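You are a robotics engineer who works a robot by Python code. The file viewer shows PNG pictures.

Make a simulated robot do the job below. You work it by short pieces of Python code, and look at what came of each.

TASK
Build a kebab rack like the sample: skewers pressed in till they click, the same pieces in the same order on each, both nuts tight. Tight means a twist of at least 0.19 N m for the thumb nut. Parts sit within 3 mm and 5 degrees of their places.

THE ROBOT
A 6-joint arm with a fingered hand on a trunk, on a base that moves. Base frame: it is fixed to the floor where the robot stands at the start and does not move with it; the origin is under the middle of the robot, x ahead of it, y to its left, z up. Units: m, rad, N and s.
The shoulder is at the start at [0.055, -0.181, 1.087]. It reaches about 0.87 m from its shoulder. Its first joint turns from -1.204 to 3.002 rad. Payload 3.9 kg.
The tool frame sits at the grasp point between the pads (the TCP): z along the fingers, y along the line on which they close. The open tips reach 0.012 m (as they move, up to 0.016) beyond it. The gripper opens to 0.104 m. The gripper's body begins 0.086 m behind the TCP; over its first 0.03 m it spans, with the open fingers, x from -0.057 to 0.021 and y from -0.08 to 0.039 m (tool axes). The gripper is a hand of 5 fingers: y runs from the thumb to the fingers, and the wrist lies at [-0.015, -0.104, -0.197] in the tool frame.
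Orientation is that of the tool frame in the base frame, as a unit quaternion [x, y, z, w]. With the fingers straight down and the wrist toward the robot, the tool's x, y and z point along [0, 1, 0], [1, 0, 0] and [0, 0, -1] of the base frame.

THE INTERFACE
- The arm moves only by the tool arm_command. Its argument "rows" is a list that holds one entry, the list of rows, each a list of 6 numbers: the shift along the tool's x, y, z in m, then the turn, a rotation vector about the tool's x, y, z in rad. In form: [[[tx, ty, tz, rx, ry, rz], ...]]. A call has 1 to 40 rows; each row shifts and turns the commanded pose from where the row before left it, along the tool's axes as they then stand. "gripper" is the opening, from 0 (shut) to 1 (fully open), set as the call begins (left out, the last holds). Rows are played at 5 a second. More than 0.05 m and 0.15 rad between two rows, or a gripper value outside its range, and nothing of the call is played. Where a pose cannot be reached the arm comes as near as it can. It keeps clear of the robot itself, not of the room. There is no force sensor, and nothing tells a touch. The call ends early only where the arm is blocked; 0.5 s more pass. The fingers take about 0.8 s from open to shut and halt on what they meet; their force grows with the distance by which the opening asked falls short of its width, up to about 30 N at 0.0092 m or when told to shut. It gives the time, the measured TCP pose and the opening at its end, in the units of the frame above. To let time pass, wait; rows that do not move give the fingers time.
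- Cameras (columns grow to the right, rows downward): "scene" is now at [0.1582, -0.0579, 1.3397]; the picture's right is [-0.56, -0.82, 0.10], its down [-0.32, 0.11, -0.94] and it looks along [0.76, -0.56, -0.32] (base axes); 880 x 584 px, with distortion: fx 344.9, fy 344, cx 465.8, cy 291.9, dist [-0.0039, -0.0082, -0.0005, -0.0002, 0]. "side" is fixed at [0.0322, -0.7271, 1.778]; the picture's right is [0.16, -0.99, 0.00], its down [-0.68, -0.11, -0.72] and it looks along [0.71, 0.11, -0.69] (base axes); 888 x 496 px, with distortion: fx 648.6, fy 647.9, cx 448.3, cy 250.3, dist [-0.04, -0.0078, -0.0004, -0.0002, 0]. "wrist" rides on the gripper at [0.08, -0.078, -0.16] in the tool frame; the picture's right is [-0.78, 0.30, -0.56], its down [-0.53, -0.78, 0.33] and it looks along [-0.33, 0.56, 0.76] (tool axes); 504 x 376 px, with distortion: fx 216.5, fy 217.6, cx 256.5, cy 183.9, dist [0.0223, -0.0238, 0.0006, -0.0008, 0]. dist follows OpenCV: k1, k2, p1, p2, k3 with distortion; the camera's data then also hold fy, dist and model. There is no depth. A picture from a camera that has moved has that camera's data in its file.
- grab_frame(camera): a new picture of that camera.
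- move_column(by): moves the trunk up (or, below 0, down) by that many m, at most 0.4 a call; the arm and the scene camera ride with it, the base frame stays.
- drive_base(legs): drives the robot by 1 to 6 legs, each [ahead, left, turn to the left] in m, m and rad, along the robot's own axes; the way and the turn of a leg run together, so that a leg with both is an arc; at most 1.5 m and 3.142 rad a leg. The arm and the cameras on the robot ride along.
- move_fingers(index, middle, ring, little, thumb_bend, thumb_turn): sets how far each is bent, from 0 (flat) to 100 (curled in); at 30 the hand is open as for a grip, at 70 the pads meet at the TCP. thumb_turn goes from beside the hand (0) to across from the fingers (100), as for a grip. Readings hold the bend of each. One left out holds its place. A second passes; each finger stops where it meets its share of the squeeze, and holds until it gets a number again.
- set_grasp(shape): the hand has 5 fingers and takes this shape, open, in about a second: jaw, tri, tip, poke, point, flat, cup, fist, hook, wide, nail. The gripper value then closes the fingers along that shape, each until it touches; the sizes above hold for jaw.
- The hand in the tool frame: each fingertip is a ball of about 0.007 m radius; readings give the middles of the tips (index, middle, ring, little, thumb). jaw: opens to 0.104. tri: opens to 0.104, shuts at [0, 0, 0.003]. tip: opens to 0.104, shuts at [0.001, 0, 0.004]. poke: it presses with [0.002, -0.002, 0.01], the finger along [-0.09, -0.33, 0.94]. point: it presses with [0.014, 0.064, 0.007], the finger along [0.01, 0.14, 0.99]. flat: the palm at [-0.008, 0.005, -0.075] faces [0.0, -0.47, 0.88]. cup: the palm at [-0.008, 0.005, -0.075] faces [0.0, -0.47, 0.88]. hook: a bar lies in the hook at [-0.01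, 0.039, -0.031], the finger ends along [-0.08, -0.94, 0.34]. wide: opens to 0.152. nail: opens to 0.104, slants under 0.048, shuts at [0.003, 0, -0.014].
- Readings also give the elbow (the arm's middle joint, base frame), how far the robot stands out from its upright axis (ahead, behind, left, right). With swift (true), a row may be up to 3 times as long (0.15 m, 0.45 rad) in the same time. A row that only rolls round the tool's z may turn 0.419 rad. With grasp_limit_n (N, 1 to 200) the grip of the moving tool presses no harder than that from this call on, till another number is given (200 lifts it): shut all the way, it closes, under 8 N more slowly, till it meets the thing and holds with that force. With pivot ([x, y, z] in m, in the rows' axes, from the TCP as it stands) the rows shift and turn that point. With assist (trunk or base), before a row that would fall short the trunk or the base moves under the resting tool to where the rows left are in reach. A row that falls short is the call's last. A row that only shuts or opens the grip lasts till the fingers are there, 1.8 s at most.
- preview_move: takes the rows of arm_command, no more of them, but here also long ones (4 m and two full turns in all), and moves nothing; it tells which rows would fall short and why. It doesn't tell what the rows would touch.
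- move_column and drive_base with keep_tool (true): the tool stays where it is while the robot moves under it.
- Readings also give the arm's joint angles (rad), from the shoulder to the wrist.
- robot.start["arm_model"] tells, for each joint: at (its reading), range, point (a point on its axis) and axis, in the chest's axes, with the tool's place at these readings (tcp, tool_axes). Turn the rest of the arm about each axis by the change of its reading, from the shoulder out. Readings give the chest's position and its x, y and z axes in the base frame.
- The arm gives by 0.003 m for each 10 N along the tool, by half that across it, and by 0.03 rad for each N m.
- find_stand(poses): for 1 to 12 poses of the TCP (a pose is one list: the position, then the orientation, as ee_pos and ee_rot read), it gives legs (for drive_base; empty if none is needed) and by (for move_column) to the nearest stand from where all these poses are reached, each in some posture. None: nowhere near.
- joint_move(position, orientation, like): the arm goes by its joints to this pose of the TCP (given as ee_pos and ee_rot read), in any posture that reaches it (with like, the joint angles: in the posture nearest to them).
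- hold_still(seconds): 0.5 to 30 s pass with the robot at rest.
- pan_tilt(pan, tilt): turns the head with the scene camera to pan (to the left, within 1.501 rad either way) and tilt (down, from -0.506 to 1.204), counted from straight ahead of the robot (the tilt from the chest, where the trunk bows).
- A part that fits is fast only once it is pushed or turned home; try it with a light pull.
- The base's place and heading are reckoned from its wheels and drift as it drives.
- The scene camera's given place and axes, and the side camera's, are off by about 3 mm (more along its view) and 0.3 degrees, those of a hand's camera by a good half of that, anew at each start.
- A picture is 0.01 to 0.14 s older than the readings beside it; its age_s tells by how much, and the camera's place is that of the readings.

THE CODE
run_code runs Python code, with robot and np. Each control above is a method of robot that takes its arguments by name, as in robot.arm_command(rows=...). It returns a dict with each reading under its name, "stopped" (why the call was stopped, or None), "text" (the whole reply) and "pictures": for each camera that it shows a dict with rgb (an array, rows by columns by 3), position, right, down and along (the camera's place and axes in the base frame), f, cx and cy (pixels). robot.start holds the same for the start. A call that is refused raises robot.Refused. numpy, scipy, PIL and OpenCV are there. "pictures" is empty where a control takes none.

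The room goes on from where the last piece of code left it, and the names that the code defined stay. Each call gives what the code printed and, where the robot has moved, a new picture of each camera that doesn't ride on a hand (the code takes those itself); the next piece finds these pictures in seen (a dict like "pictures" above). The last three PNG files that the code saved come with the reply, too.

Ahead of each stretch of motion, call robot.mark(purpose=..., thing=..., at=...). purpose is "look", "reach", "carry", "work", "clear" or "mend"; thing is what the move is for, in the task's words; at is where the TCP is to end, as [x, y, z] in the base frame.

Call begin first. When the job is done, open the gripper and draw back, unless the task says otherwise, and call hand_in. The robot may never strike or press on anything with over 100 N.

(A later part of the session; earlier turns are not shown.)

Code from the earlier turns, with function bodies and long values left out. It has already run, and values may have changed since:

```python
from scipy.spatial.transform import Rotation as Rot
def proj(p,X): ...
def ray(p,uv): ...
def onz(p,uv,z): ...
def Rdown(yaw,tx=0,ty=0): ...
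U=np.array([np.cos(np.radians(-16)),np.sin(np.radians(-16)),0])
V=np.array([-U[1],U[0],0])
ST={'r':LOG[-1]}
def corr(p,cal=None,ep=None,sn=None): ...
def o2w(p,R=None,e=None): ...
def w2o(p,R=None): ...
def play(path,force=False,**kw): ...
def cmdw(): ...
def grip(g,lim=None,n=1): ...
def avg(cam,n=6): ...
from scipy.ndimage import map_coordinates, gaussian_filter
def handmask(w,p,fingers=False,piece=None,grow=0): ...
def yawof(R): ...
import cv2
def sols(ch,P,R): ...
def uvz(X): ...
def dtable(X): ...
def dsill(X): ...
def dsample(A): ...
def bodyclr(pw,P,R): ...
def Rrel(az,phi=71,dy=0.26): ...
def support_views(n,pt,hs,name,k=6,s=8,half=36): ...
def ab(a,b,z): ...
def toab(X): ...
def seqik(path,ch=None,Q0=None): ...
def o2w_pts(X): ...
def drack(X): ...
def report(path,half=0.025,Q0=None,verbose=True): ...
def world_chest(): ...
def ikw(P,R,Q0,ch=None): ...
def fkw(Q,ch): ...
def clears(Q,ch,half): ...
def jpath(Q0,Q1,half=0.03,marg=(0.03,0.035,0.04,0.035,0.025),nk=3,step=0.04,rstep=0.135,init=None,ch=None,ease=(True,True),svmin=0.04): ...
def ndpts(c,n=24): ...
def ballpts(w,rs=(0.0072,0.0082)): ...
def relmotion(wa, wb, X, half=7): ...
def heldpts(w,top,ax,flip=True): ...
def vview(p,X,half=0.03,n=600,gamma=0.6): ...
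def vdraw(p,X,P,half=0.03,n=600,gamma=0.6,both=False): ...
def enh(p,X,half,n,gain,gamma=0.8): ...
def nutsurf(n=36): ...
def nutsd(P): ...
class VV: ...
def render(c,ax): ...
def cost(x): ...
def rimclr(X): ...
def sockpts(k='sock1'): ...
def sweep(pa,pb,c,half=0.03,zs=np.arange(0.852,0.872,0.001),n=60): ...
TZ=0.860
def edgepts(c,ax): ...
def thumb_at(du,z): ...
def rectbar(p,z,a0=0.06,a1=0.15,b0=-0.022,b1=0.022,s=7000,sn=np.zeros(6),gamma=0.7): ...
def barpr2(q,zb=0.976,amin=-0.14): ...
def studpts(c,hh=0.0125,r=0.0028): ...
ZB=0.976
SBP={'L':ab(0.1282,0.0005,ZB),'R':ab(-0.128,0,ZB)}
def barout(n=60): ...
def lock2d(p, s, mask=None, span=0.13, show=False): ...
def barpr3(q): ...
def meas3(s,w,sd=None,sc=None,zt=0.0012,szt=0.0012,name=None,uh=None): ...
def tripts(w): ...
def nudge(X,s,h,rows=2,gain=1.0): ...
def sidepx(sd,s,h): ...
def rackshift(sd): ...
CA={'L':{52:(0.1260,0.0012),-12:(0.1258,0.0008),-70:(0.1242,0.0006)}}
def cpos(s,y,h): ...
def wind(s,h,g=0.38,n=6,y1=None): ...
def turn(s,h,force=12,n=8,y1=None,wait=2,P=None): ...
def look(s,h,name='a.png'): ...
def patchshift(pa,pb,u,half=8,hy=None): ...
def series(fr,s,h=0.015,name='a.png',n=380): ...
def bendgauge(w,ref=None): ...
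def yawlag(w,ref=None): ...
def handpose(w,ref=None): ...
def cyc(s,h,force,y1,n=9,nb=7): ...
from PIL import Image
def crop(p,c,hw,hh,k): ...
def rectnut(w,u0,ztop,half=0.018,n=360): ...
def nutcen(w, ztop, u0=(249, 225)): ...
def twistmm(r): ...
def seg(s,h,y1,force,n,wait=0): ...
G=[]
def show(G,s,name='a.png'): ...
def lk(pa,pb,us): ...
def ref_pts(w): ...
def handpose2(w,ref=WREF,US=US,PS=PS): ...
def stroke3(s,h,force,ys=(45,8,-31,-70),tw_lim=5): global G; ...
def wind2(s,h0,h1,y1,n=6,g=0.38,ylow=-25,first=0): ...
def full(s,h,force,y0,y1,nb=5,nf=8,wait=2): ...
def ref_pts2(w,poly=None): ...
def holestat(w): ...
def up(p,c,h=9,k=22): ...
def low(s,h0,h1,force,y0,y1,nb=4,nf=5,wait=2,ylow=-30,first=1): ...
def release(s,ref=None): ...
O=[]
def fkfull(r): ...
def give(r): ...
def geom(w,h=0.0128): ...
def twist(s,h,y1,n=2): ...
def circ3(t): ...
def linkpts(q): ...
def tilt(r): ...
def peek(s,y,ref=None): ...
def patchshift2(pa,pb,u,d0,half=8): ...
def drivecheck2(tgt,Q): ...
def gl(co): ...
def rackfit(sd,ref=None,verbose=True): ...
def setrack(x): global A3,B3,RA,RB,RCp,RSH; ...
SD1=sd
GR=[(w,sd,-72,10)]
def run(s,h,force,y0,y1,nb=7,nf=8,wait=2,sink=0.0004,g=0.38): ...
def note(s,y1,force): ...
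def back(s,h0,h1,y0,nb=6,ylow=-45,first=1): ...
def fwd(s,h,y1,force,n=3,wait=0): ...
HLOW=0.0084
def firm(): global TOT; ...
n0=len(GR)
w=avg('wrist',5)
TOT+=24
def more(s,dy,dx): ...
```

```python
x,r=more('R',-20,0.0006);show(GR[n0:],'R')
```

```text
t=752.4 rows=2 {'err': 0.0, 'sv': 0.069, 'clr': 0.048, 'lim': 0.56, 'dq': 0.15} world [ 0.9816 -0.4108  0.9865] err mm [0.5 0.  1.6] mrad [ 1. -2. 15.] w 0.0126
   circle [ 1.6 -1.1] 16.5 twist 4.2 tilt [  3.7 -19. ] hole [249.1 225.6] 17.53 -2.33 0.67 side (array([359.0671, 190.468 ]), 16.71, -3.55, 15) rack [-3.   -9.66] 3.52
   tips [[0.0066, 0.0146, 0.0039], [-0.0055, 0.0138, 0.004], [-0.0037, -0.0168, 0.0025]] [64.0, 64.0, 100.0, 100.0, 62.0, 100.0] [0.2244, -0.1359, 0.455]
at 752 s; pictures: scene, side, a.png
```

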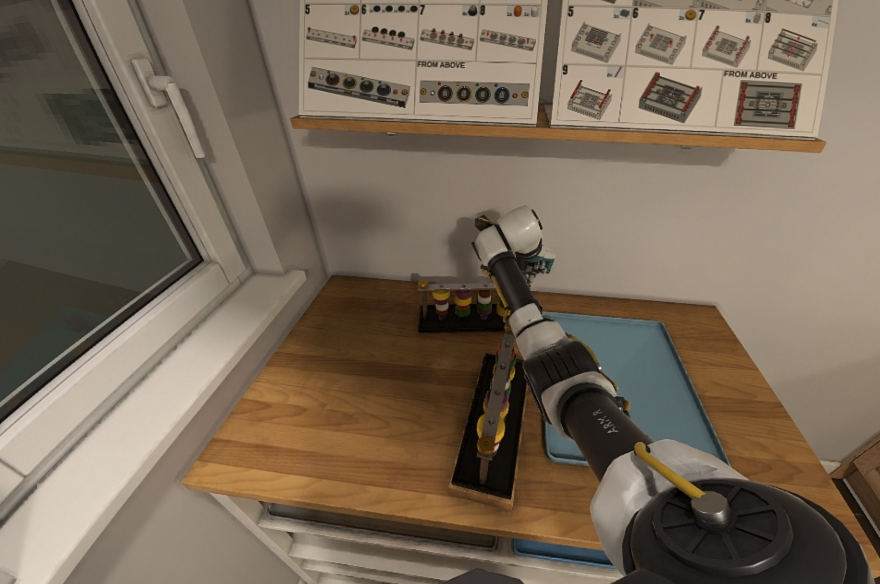

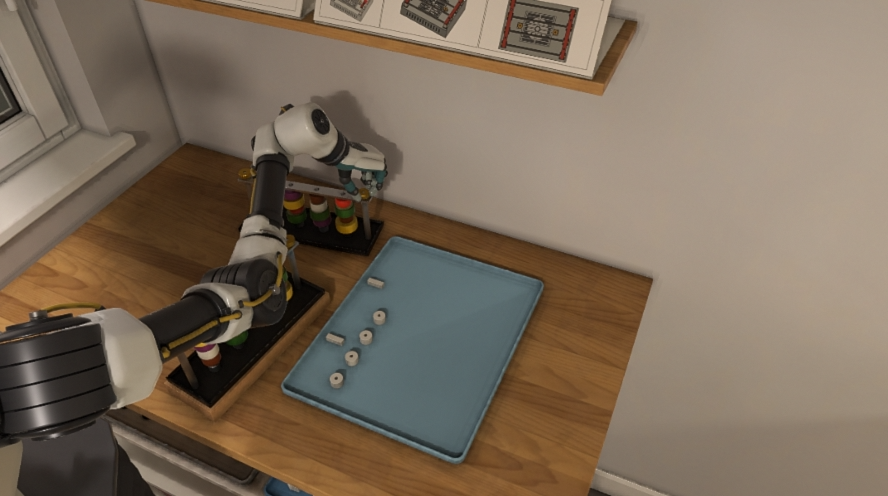

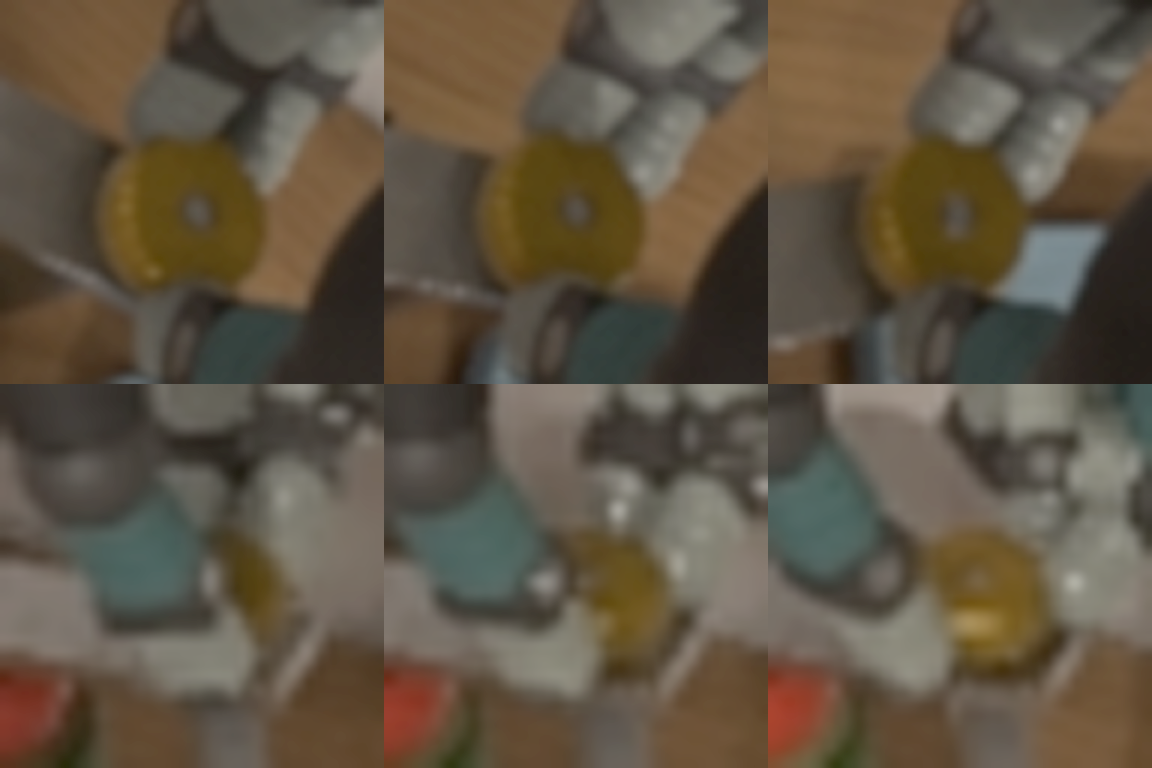

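```python
def ref_pts3(w):
    q=corr(w);L=np.log(w['rgbf'].mean(2)+8).astype(np.float32);M=(~(handmask(w,w,True,grow=14)>0)).astype(np.uint8)
    us=cv2.goodFeaturesToTrack(cv2.GaussianBlur(L,(0,0),0.8),400,0.0001,9,mask=M,blockSize=7)[:,0];UU=[];P=[]
    for u_ in us:
        o,d=ray(q,u_)
        if d[2]>-0.25*np.linalg.norm(d): continue
        X=onz(q,u_,TZ+0.003);a_,b_,_=toab(X);Xb=toab(onz(q,u_,ZB))
        if (b_<-0.07 or a_<-0.2) and X@U<1.16 and X@V>-0.62 and abs(Xb[1])>0.035: UU.append(u_);P.append(X)
    return np.array(UU),np.array(P)
robot.mark(purpose='work',thing='thumb nut',at=[round(float(a_),4) for a_ in ST['cmd'][0]])
wA,sdA=GR[-1][:2];grip(0.38);wB=avg('wrist',8);sdB=avg('side',16);UU,PP=ref_pts3(wA);print(len(UU),'spring-back',*handpose2(wB,wA,UU,PP))
for w_ in(wA,wB): r=w_['read'];print(r['ee_pos'],r['ee_rot'],r['joint angles'],tilt(r),round(yawof(o2w(*[np.array(r['ee_pos']),Rot.from_quat(r['ee_rot']).as_matrix()])[1]),2) if False else '')
for nm,X in[('nutL',SBP['L']+[0,0,0.009]),('stack4',ab(-0.084,0,0.92)),('baseR',ab(-0.141,-0.045,0.868))]:
    u_=proj(corr(sdA),X)[0];print(nm,patchshift2(SD1,sdA,u_,(0,0),5).round(2),patchshift2(SD1,sdB,u_,(0,0),5).round(2))
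OR=[(wB,sdB,0,0)];show([GR[-1],OR[-1]],'R')
```

```text
t 754.5 w 0.0404 [54.0, 55.0, 95.0, 96.0, 53.0, 100.0] [[0.008, 0.0272, 0.0036], [-0.0083, 0.0272, 0.0043], [-0.0244, -0.0068, -0.0553], [-0.0363, -0.0077, -0.0623], [-0.0003, -0.0277, 0.0033]]
68 spring-back [ 0.1  2.1  0.  12.9 -1.6 10.4] 0.1
[0.9793, -0.4114, 0.9865] [0.917, 0.399, 0.001, 0.0] [0.819, 0.503, 0.0, 1.016, -0.154, -1.457, 0.892] [  3.7 -19. ] 
[0.9802, -0.4107, 0.986] [0.919, 0.393, 0.001, 0.001] [0.829, 0.499, 0.0, 1.0, -0.164, -1.456, 0.899] [  3.6 -18.4] 
nutL [ 0.08 -0.01] [0.01 0.02]
stack4 [0.2  0.01] [0.11 0.01]
baseR [-0.28 -0.48] [-0.22 -0.53]
at 755 s; pictures: scene, side, a.png
```

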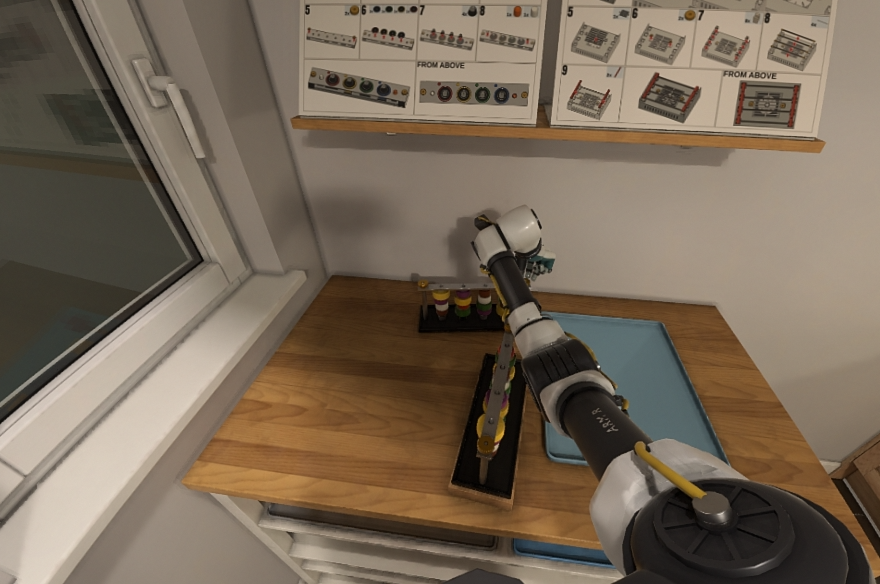

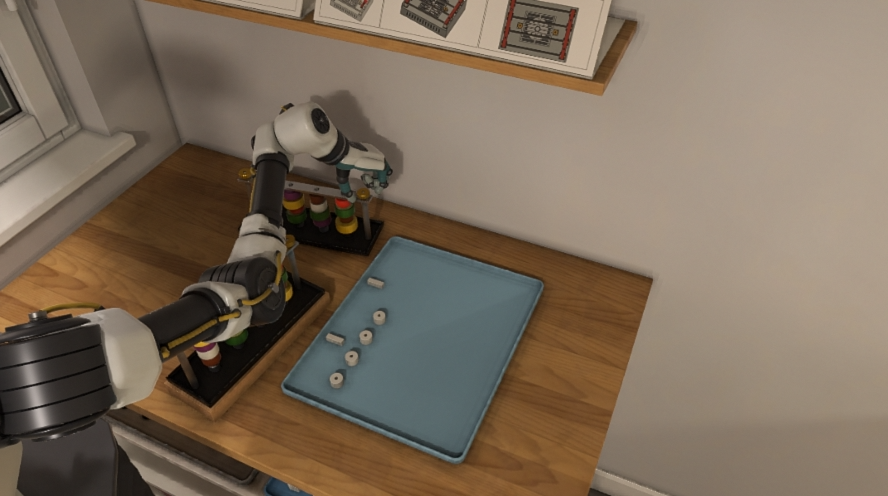

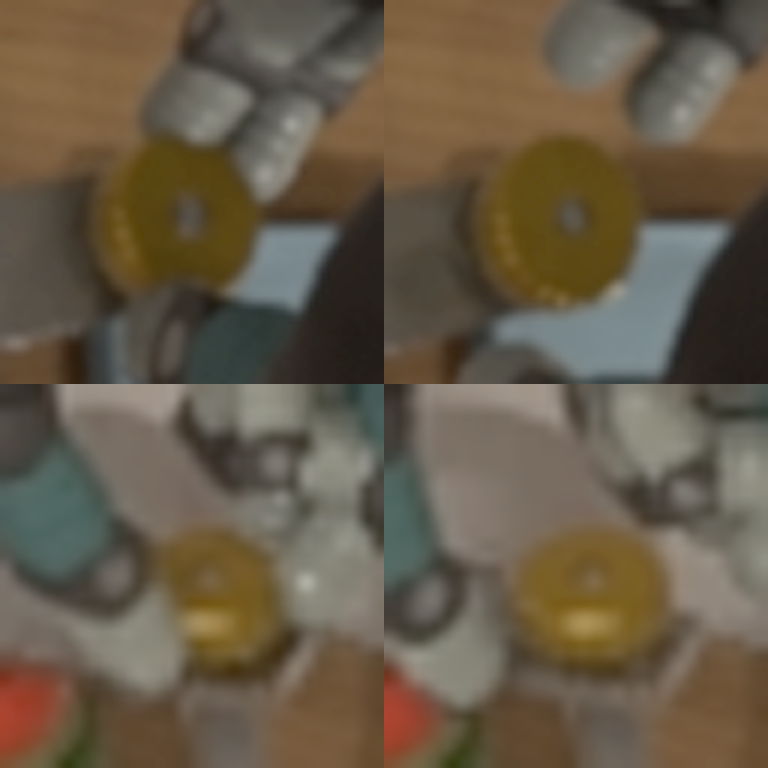

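```python
CA['R']={52:(-0.1309,0.0020),-70:(-0.1309,0.0020)};n0=len(GR);HLOW=0.0086
back('R',HLOW,HLOW,4,nb=3,first=0);w=avg('wrist',5);print(*geom(w),w['read']['ee_pos'],tilt(w['read']))
x,r=fwd('R',HLOW,-18,28,2,2);show(GR[n0:],'R')
```

```text
t=755.6 rows=3 {'err': 0.0, 'sv': 0.066, 'clr': 0.06, 'lim': 0.63, 'dq': 0.37} world [ 0.9838 -0.4079  0.9868] err mm [2.4 1.7 1.7] mrad [-1. -4.  1.] w 0.0404
nut [ 0.3 -1.5] angles [ 15. -17.   1.] dist [29.7 29.9 26.2] [54.0, 55.0, 95.0, 96.0, 54.0, 100.0] [0.2038, -0.1547, 1.2773] [0.9815, -0.4085, 0.9868] [  4.  -18.2]
t=757.9 rows=4 {'err': 0.0, 'sv': 0.066, 'clr': 0.074, 'lim': 0.67, 'dq': 0.21} world [ 0.9829 -0.412   0.9869] err mm [ 1.5 -2.4  1.8] mrad [-2. -1. -2.] w 0.0115
   circle [ 2.6 -1. ] 16.1 twist 2.0 tilt [  4.3 -18. ] hole [247.4 224.9] 13.74 -3.94 0.65 side (array([365.3861, 192.5167]), 9.85, 2.48, 43) rack [-2.64 -8.81] 2.98
   tips [[0.0083, 0.0141, 0.0048], [-0.0076, 0.0115, 0.0032], [-0.0017, -0.0165, 0.0022]]
at 758 s; pictures: scene, side, a.png
```

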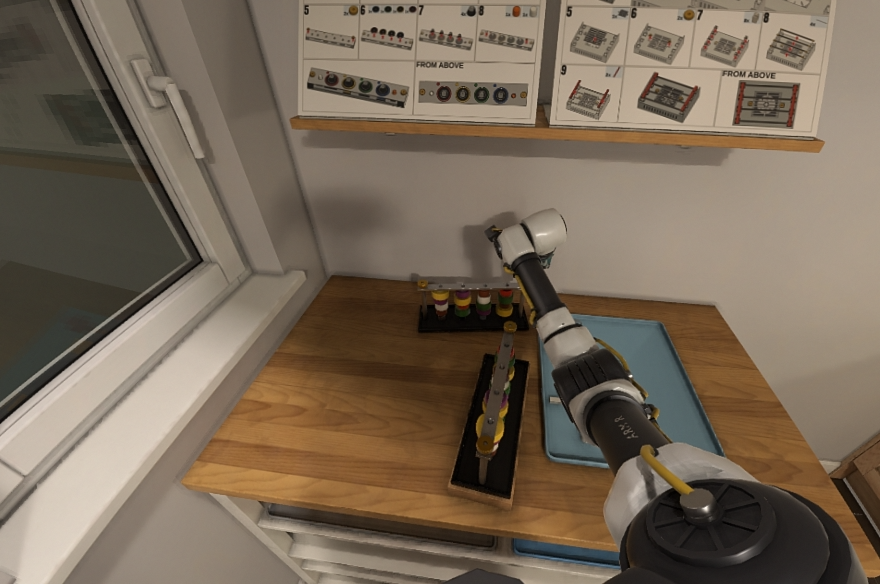

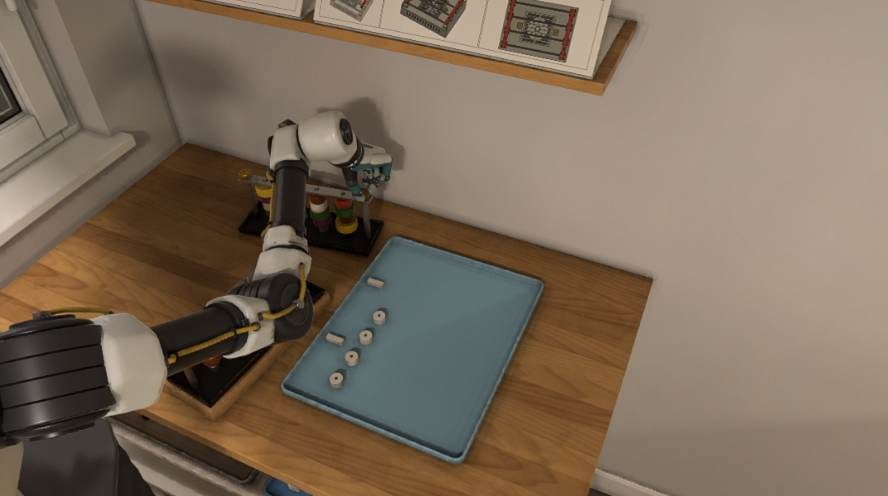

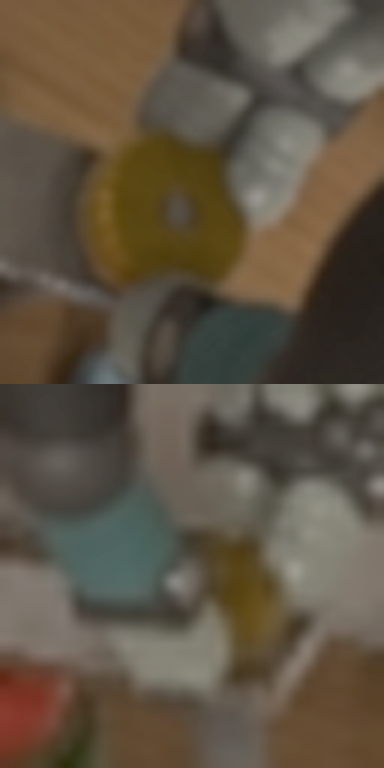

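```python
def more(s,dy,dx,lim=None,n=2):
    cp,cR=cmdw();y0=yawof(cR);path=[]
    for t in np.linspace(0,1,n+1)[1:]: R_=Rdown(y0+dy*t);path.append(w2o(cp+R_[:,0]*dx*t,R_))
    robot.mark(purpose='work',thing='thumb nut',at=[round(float(a_),4) for a_ in path[-1][0]]);play(path,**({} if lim is None else {'grasp_limit_n':lim}));x,r=note(s,round(y0+dy),lim);print('   tips',[r['fingertips'][i] for i in(0,1,4)],r['bend'],r['robot x, y, heading']);return x,r
x,r=more('R',-24,0.002,24,3);show(GR[n0:],'R')
```

```text
t=758.9 rows=3 {'err': 0.0, 'sv': 0.069, 'clr': 0.049, 'lim': 0.58, 'dq': 0.12} world [ 0.9837 -0.4098  0.9859] err mm [ 1.  -1.7  0.8] mrad [-9. -4.  9.] w 0.012
   circle [-1.2 -1.1] 16.0 twist 6.8 tilt [  4.1 -18.5] hole [249.7 227.3] 12.33 -5.67 0.55 side (array([359.963, 189.67 ]), 18.39, -2.56, 14) rack [-2.95 -9.  ] 3.18
   tips [[0.0061, 0.0132, 0.0041], [-0.0081, 0.0134, 0.0042], [-0.0078, -0.0157, 0.0006]] [66.0, 66.0, 100.0, 100.0, 62.0, 100.0] [0.2244, -0.1359, 0.455]
at 759 s; pictures: scene, side, a.png
```

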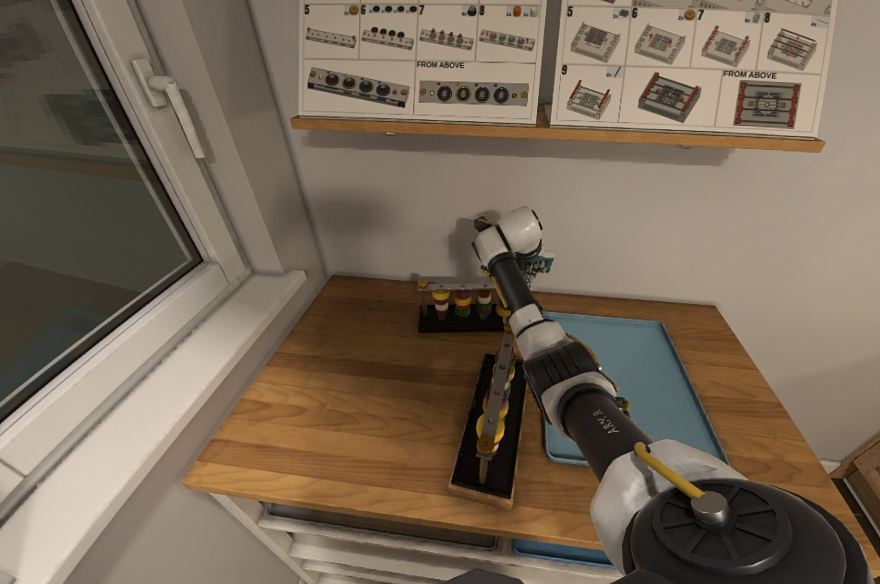

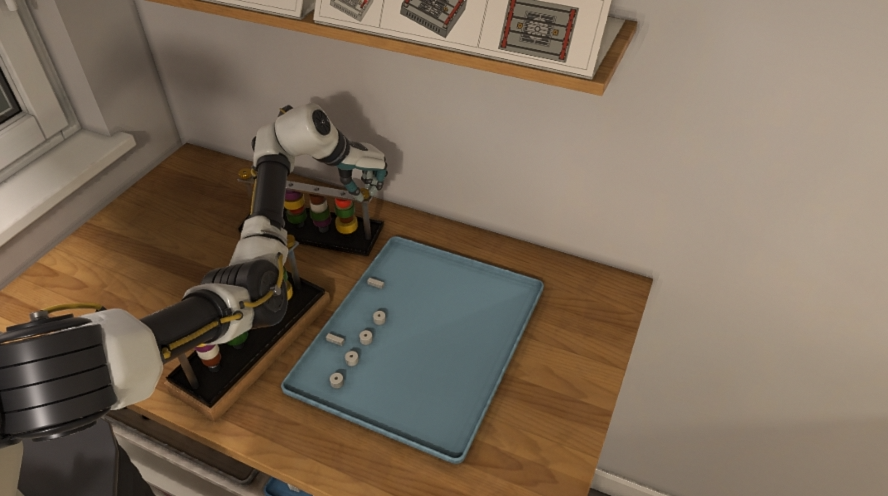

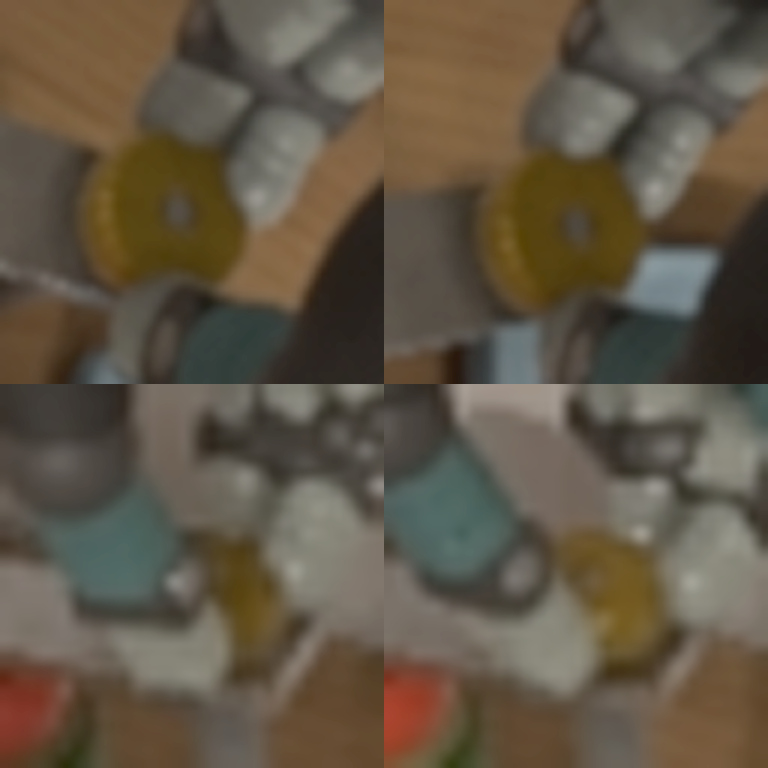

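```python
def rimprof(w,h=0.0128,dz=0.002,rad=0.0124):
    uh=nutcen(w,0,(250,225));q=corr(w,sn=np.zeros(6));Xc=onz(q,uh,ZB+h-0.0005)+[0,0,0.0005];th=np.radians(np.arange(0,360,1.0))
    dzs=np.arange(-0.002,0.009,0.0005);S=[]
    for dz in dzs:
        P=Xc+np.c_[rad*np.cos(th),rad*np.sin(th),-dz*np.ones(len(th))];uv=proj(q,P);S.append(map_coordinates(w['rgbf'][...,:2].mean(2),[uv[:,1],uv[:,0]],order=3))
    v_=q['position']-Xc;return np.array(S),np.degrees(np.arctan2(v_[1],v_[0]))
frames=[('R%d y%d'%(i,g_[2]),g_[0]) for i,g_ in list(enumerate(GR))[-9:-2]]+[('Ropen',OR[0][0])]+[('R%d y%d'%(i,g_[2]),g_[0]) for i,g_ in list(enumerate(GR))[-2:]]
frames+=[('L%d y%d'%(i,G[i][2]),G[i][0]) for i in(6,7,9,10)]+[('LO0',O[0][0]),('L11',G[11][0]),('LO1',O[1][0]),('L12',G[12][0]),('LO2',O[2][0]),('L14',G[14][0]),('LO3',O[3][0]),('L16',G[16][0]),('LO4',O[4][0])]
rows=[]
for nm,w_ in frames:
    S,az=rimprof(w_);S=S-gaussian_filter(S,(0,7),mode='wrap');im=np.clip(128+S*14,0,255).astype(np.uint8)[:,20:260];im=cv2.resize(im,None,fx=7,fy=2.5,interpolation=cv2.INTER_CUBIC);im=cv2.cvtColor(im,cv2.COLOR_GRAY2RGB)
    cv2.putText(im,nm,(3,20),0,0.7,(255,255,0),2);im[-1]=(255,0,0);im[:4,::70]=(0,255,0);cv2.circle(im,(int((az%360-20)*7),4),4,(255,0,0),-1);rows.append(im)
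Image.fromarray(np.vstack(rows)).save('a.png')
```

```text
at 759 s; pictures: a.png
```

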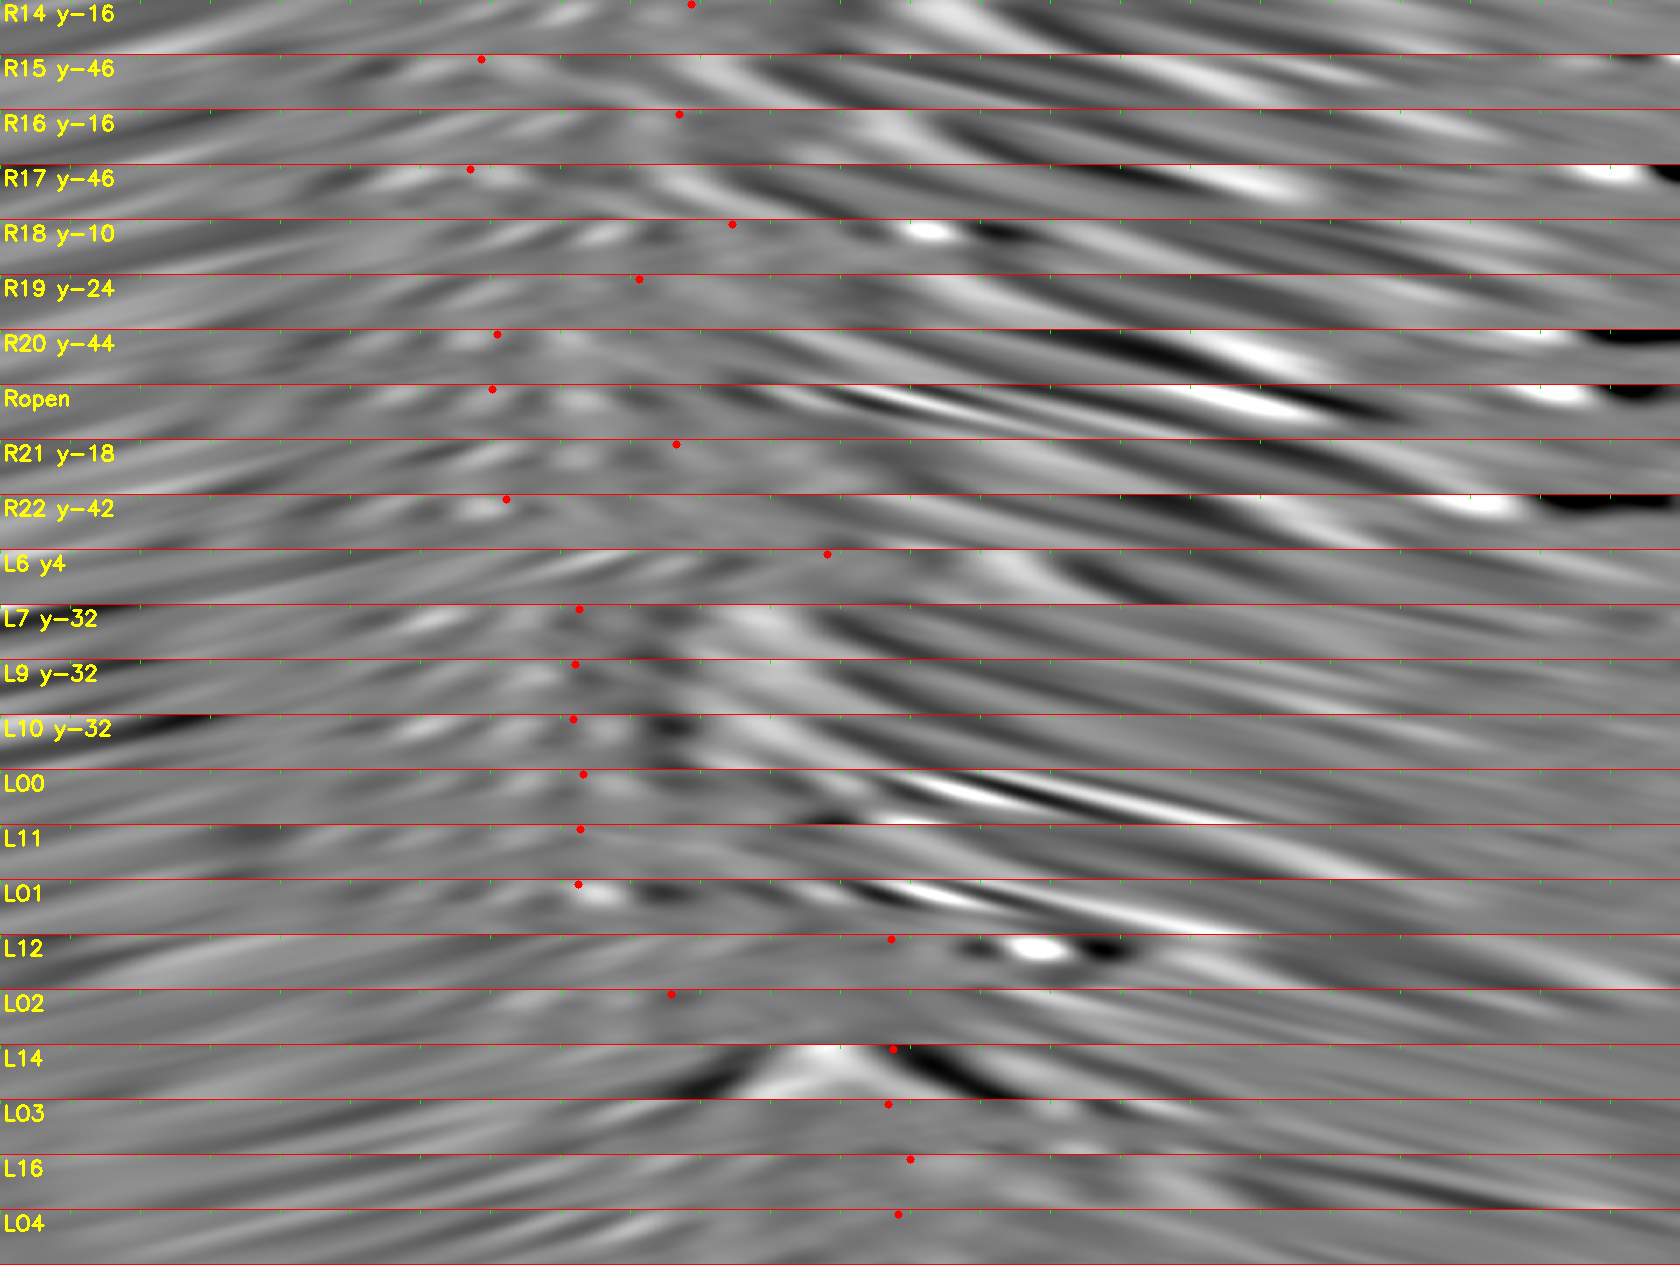

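```python
def nutcentre(w,h=0.0128):
    # centre from the yellow outline, far and side arcs, with the hole as a start
    q=corr(w,sn=np.zeros(6));uh=nutcen(w,0,(250,225));Xc=onz(q,uh,ZB+h-0.0005)+[0,0,0.0005];return q,Xc
def dots(w,ax=None):
    q,Xc=nutcentre(w);v_=q['position']-Xc;az=np.degrees(np.arctan2(v_[1],v_[0]));th=np.arange(55,125,0.5);best=[]
    I=w['rgbf'][...,:2].mean(2);S=[]
    for rad in np.arange(0.0105,0.0145,0.00025):
        P=Xc+np.c_[rad*np.cos(np.radians(th)),rad*np.sin(np.radians(th)),-0.0008*np.ones(len(th))];uv=proj(q,P);S.append(map_coordinates(I,[uv[:,1],uv[:,0]],order=3))
    S=np.array(S);S=S-gaussian_filter(S,(0,12),mode='nearest');win=np.exp(-.5*((th-90)/14)**2)
    F=(S*win*np.exp(-2j*np.pi*th/PER)).sum(1)/win.sum();F=gaussian_filter(F.real,1)+1j*gaussian_filter(F.imag,1);k=np.abs(F).argmax()
    return (-np.angle(F[k])/2/np.pi*PER)%PER,abs(F[k]),0.0105+k*0.00025,S[max(0,k-1):k+2].mean(0),th
for PER in(11.25,12,12.857,13.33,15):
    print(PER,np.mean([dots(w_)[1] for nm,w_ in frames if nm[0]=='R' or nm in('L7 y-32','L9 y-32','L10 y-32','LO0','LO1')]).round(3))
PER=12.857
rows=[]
for nm,w_ in frames:
    out=[]
    for PER in(12,12.857): ph,am,rad,pr,th=dots(w_);out.append(round(ph,1))
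    print(nm,out,'amp',round(am,2),'rad',round(rad*1e3,2))
    q,Xc=nutcentre(w_);g=np.linspace(-0.016,0.016,300);xx,yy=np.meshgrid(g,np.linspace(0.017,0.005,112));P=Xc+np.stack([xx,yy,0*xx-0.0008],-1);uv=proj(q,P.reshape(-1,3)).reshape(112,300,2)
    I=w_['rgbf'][...,:2].mean(2);I=I-gaussian_filter(I,1.6);im=cv2.cvtColor(np.clip(128+map_coordinates(I,[uv[...,1],uv[...,0]],order=3)*12,0,255).astype(np.uint8),cv2.COLOR_GRAY2RGB);im=cv2.resize(im,None,fx=1.5,fy=1.5);cv2.putText(im,nm,(3,160),0,0.6,(255,255,0),2);im[::6,225]=(0,255,0);rows.append(im)
rows+=[rows[0]*0]*(-len(rows)%8);Image.fromarray(np.hstack([np.vstack(rows[i:i+8]) for i in range(0,len(rows),8)])).save('a.png')
```

```text
11.25 0.457
12 0.662
12.857 0.863
13.33 0.94
15 0.985
R14 y-16 [np.float64(3.7), np.float64(9.9)] amp 0.8 rad 12.25
R15 y-46 [np.float64(9.4), np.float64(3.9)] amp 0.68 rad 12.25
R16 y-16 [np.float64(0.3), np.float64(6.8)] amp 0.69 rad 12.5
R17 y-46 [np.float64(6.7), np.float64(0.7)] amp 0.77 rad 12.25
R18 y-10 [np.float64(8.6), np.float64(2.4)] amp 0.96 rad 12.5
R19 y-24 [np.float64(5.1), np.float64(12.2)] amp 0.64 rad 12.25
R20 y-44 [np.float64(2.7), np.float64(9.6)] amp 0.81 rad 12.0
Ropen [np.float64(5.2), np.float64(11.9)] amp 1.02 rad 12.25
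R21 y-18 [np.float64(5.1), np.float64(11.8)] amp 0.91 rad 12.5
R22 y-42 [np.float64(4.4), np.float64(11.2)] amp 0.9 rad 12.25
L6 y4 [np.float64(4.7), np.float64(10.6)] amp 0.55 rad 12.5
L7 y-32 [np.float64(9.9), np.float64(4.2)] amp 1.02 rad 12.5
L9 y-32 [np.float64(11.7), np.float64(6.0)] amp 0.81 rad 12.5
L10 y-32 [np.float64(8.8), np.float64(3.0)] amp 1.11 rad 12.25
LO0 [np.float64(10.0), np.float64(4.1)] amp 0.81 rad 12.25
L11 [np.float64(8.5), np.float64(2.7)] amp 0.57 rad 12.25
LO1 [np.float64(8.1), np.float64(2.0)] amp 1.02 rad 12.5
L12 [np.float64(10.6), np.float64(4.2)] amp 0.29 rad 12.5
LO2 [np.float64(9.2), np.float64(3.2)] amp 0.52 rad 12.0
L14 [np.float64(4.6), np.float64(10.9)] amp 0.2 rad 12.5
LO3 [np.float64(10.7), np.float64(4.9)] amp 0.33 rad 13.0
L16 [np.float64(0.9), np.float64(7.0)] amp 0.36 rad 14.25
LO4 [np.float64(0.3), np.float64(6.1)] amp 0.56 rad 12.5
at 759 s; pictures: a.png
```

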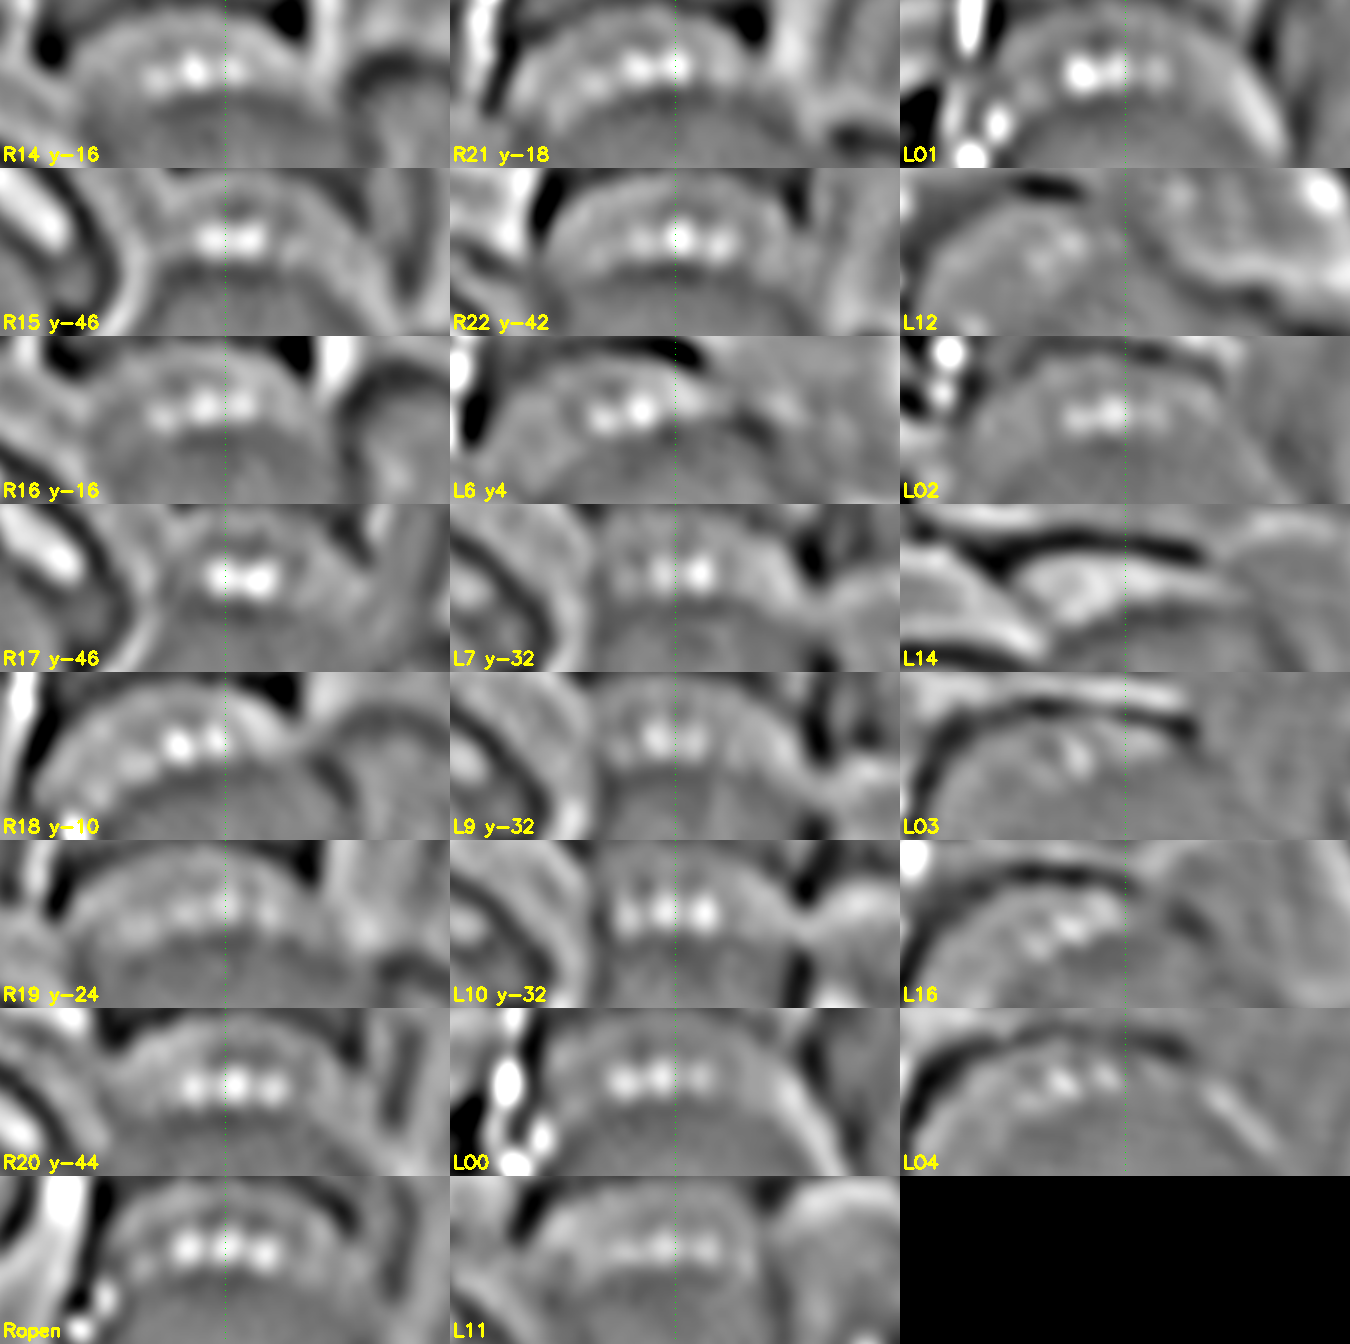

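```python
PER=12.857
x,r=more('R',-6.5,-0.0006,29,2);w=avg('wrist',14);print('knurl',np.round(dots(w)[:2],2),np.round(dots(GR[-1][0])[:2],2),'before',np.round(dots(GR[-2][0])[:2],2));show(GR[-3:],'R')
```

```text
t=759.7 rows=2 {'err': 0.0, 'sv': 0.065, 'clr': 0.048, 'lim': 0.56, 'dq': 0.07} world [ 0.9807 -0.4115  0.9855] err mm [-1.6 -3.1  0.4] mrad [-8. -1.  1.] w 0.0103
   circle [ 4.8 -1.1] 16.5 twist 5.4 tilt [  4.2 -17.2] hole [247.1 224.1] 13.6 -0.33 0.62 side (array([364.484 , 192.7292]), 9.6, 1.56, 29) rack [-2.77 -8.48] 3.13
   tips [[0.0097, 0.0147, 0.0039], [-0.0097, 0.0068, 0.0016], [-0.0054, -0.0141, 0.0008]] [64.0, 71.0, 100.0, 100.0, 62.0, 100.0] [0.2243, -0.136, 0.454]
knurl [11.03  0.83] [10.66  0.86] before [11.15  0.9 ]
at 760 s; pictures: scene, side, a.png
```

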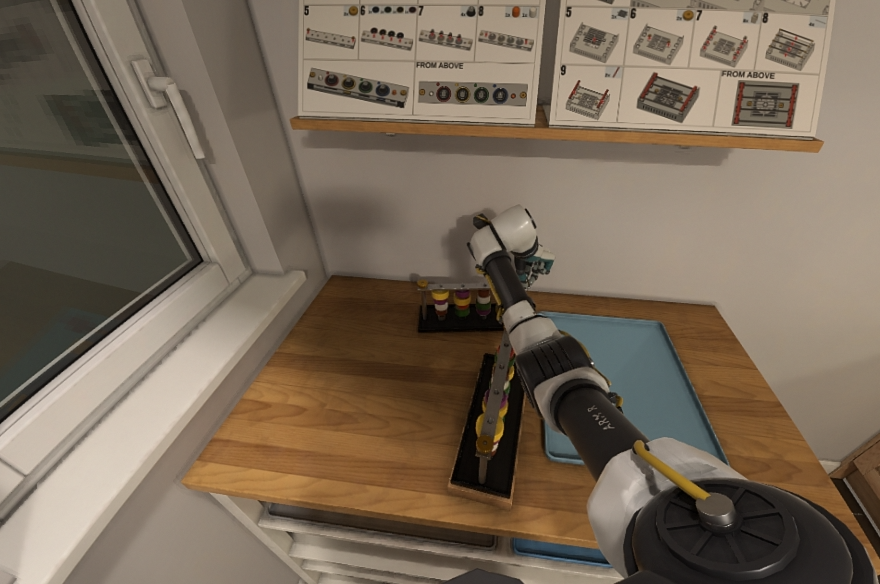

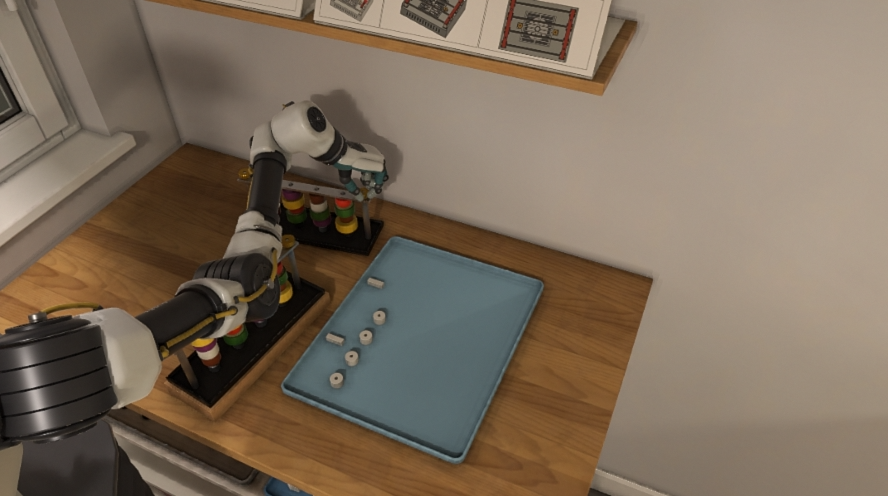

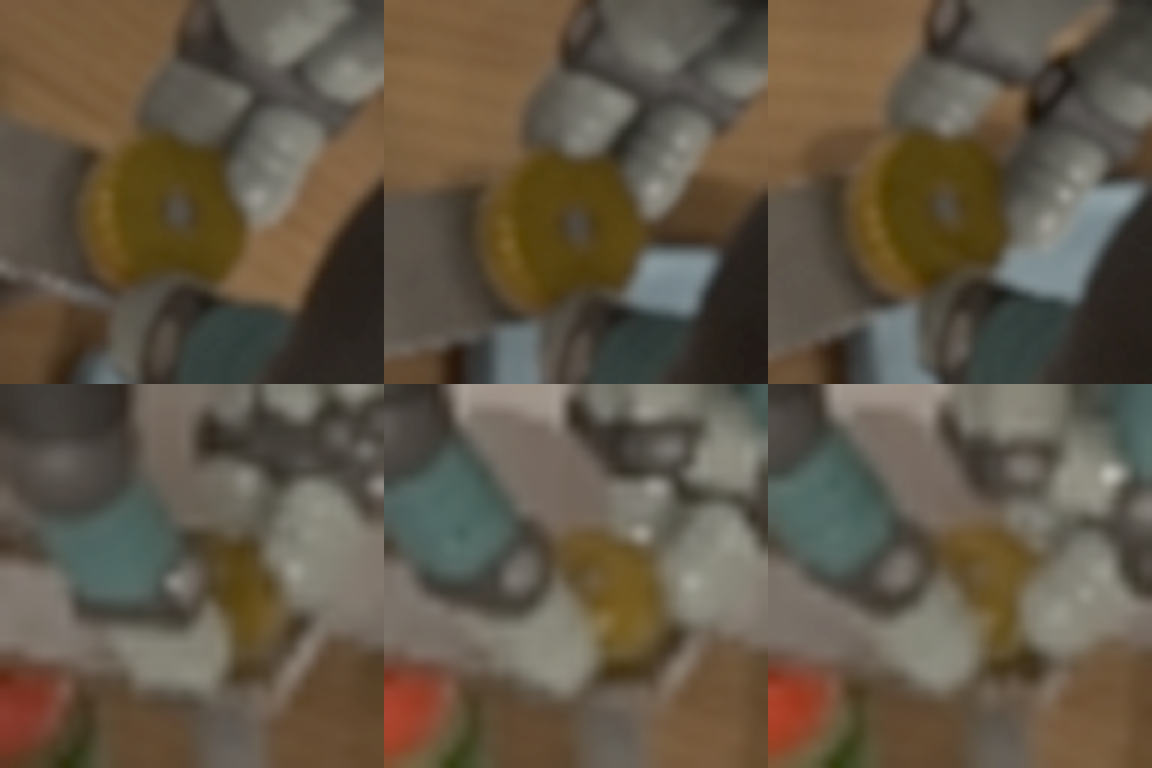

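```python
CA['R']={52:(-0.1290,0.0016),-70:(-0.1290,0.0016)};n0=len(GR)
back('R',HLOW,HLOW,0,nb=4,first=2);w=avg('wrist',8);g_=geom(w);print(*g_,w['read']['ee_pos'],tilt(w['read']),'knurl',np.round(dots(w)[:2],2))
sd=avg('side',10);print([patchshift2(SD1,sd,proj(corr(sd),X)[0],(0,0),5).round(2) for X in(SBP['L']+[0,0,0.009],ab(-0.084,0,0.92))]);show([(w,sd,0,0)],'R')
```

```text
t=762.3 rows=6 {'err': 0.0, 'sv': 0.065, 'clr': 0.048, 'lim': 0.56, 'dq': 0.25} world [ 0.9816 -0.4067  0.9866] err mm [0.4 1.  1.5] mrad [1. 1. 4.] w 0.0398
nut [-0.6  5.2] angles [ 22. -18.   2.] dist [24.3 23.1 34.1] [55.0, 55.0, 95.0, 96.0, 56.0, 100.0] [0.2037, -0.154, 1.2762] [0.9793, -0.4073, 0.9866] [  3.8 -18.2] knurl [1.97 0.74]
[array([-0.11, -0.25]), array([ 0.37, -0.37])]
at 762 s; pictures: scene, side, a.png
```

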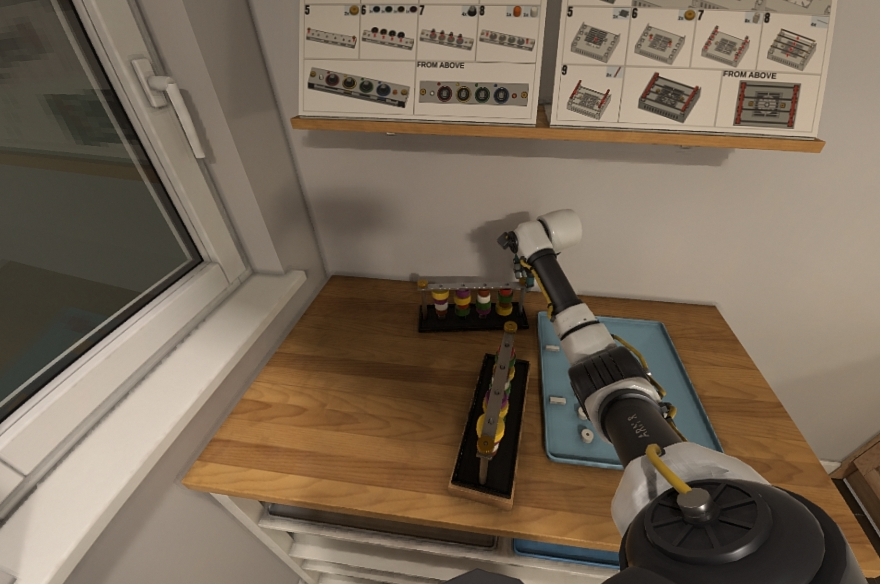

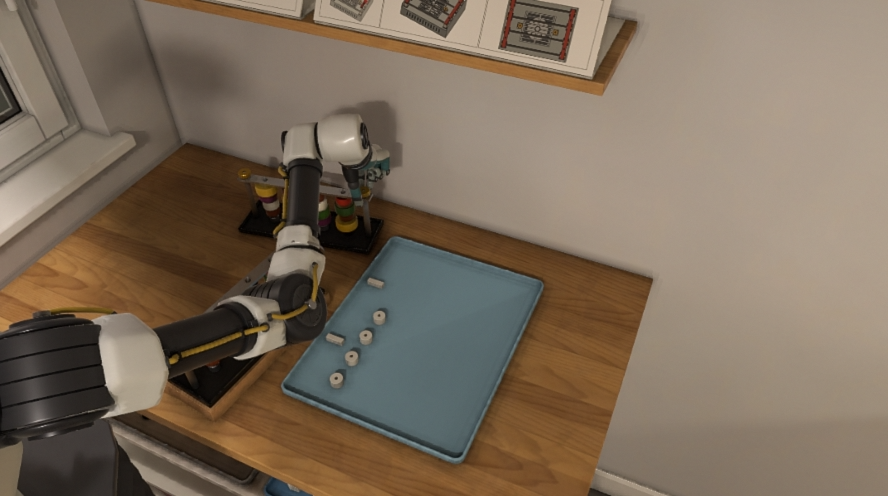

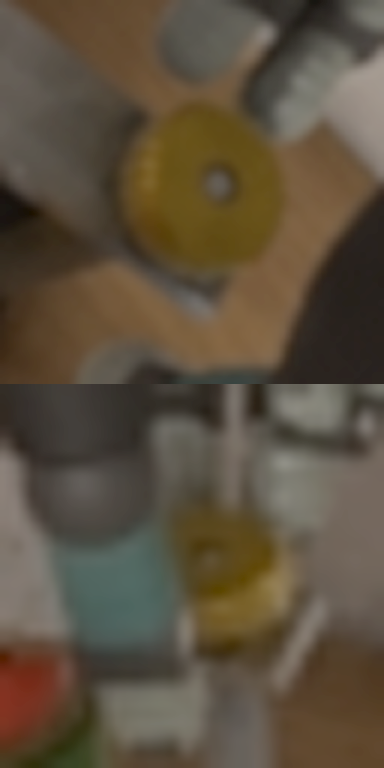

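```python
cp,cR=cmdw();P=cp+cR@np.array([0.0008,0.0042,0]);a_,b_,_=toab(P);CA['R']={52:(a_,b_),-70:(a_,b_)}
robot.mark(purpose='work',thing='thumb nut',at=[round(float(v_),4) for v_ in P]);play([w2o(cpos('R',0,HLOW),cR)])
w=avg('wrist',8);g_=geom(w);print(*g_,w['read']['ee_pos'],tilt(w['read']),'knurl',np.round(dots(w)[:2],2))
if -3.5<g_[1][0]<0.3 and abs(g_[1][1])<3:
    x,r=fwd('R',HLOW,-24,29,3,2);print('knurl',np.round(dots(avg('wrist',12))[:2],2));show(GR[-1:],'R')
```

```text
t=762.8 rows=1 {'err': 0.0, 'sv': 0.067, 'clr': 0.096, 'lim': 0.73, 'dq': 0.05} world [ 0.9867 -0.407   0.9859] err mm [ 1.3 -0.1  0.8] mrad [1. 1. 3.] w 0.0398
nut [-1.3  0.6] angles [ 20. -14.   1.] dist [28.8 27.3 29.5] [55.0, 55.0, 95.0, 96.0, 56.0, 100.0] [0.2039, -0.1539, 1.2763] [0.9844, -0.4076, 0.9859] [  3.9 -18.4] knurl [1.05 0.54]
t=764.9 rows=5 {'err': 0.0, 'sv': 0.068, 'clr': 0.063, 'lim': 0.65, 'dq': 0.19} world [ 0.9867 -0.4038  0.9859] err mm [1.3 3.1 0.8] mrad [ 2. -3.  3.] w 0.0129
   circle [-4.3  1.8] 16.3 twist 7.3 tilt [  3.3 -19.5] hole [254.9 225. ] 10.45 -7.42 0.63 side (array([363.3435, 190.0425]), 16.49, 0.75, 22) rack [-1.45 -5.58] 3.43
   tips [[0.0088, 0.0115, 0.0028], [-0.0064, 0.018, 0.0038], [-0.0061, -0.0144, 0.0023]]
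knurl [0.36 1.01]
at 765 s; pictures: scene, side, a.png
```

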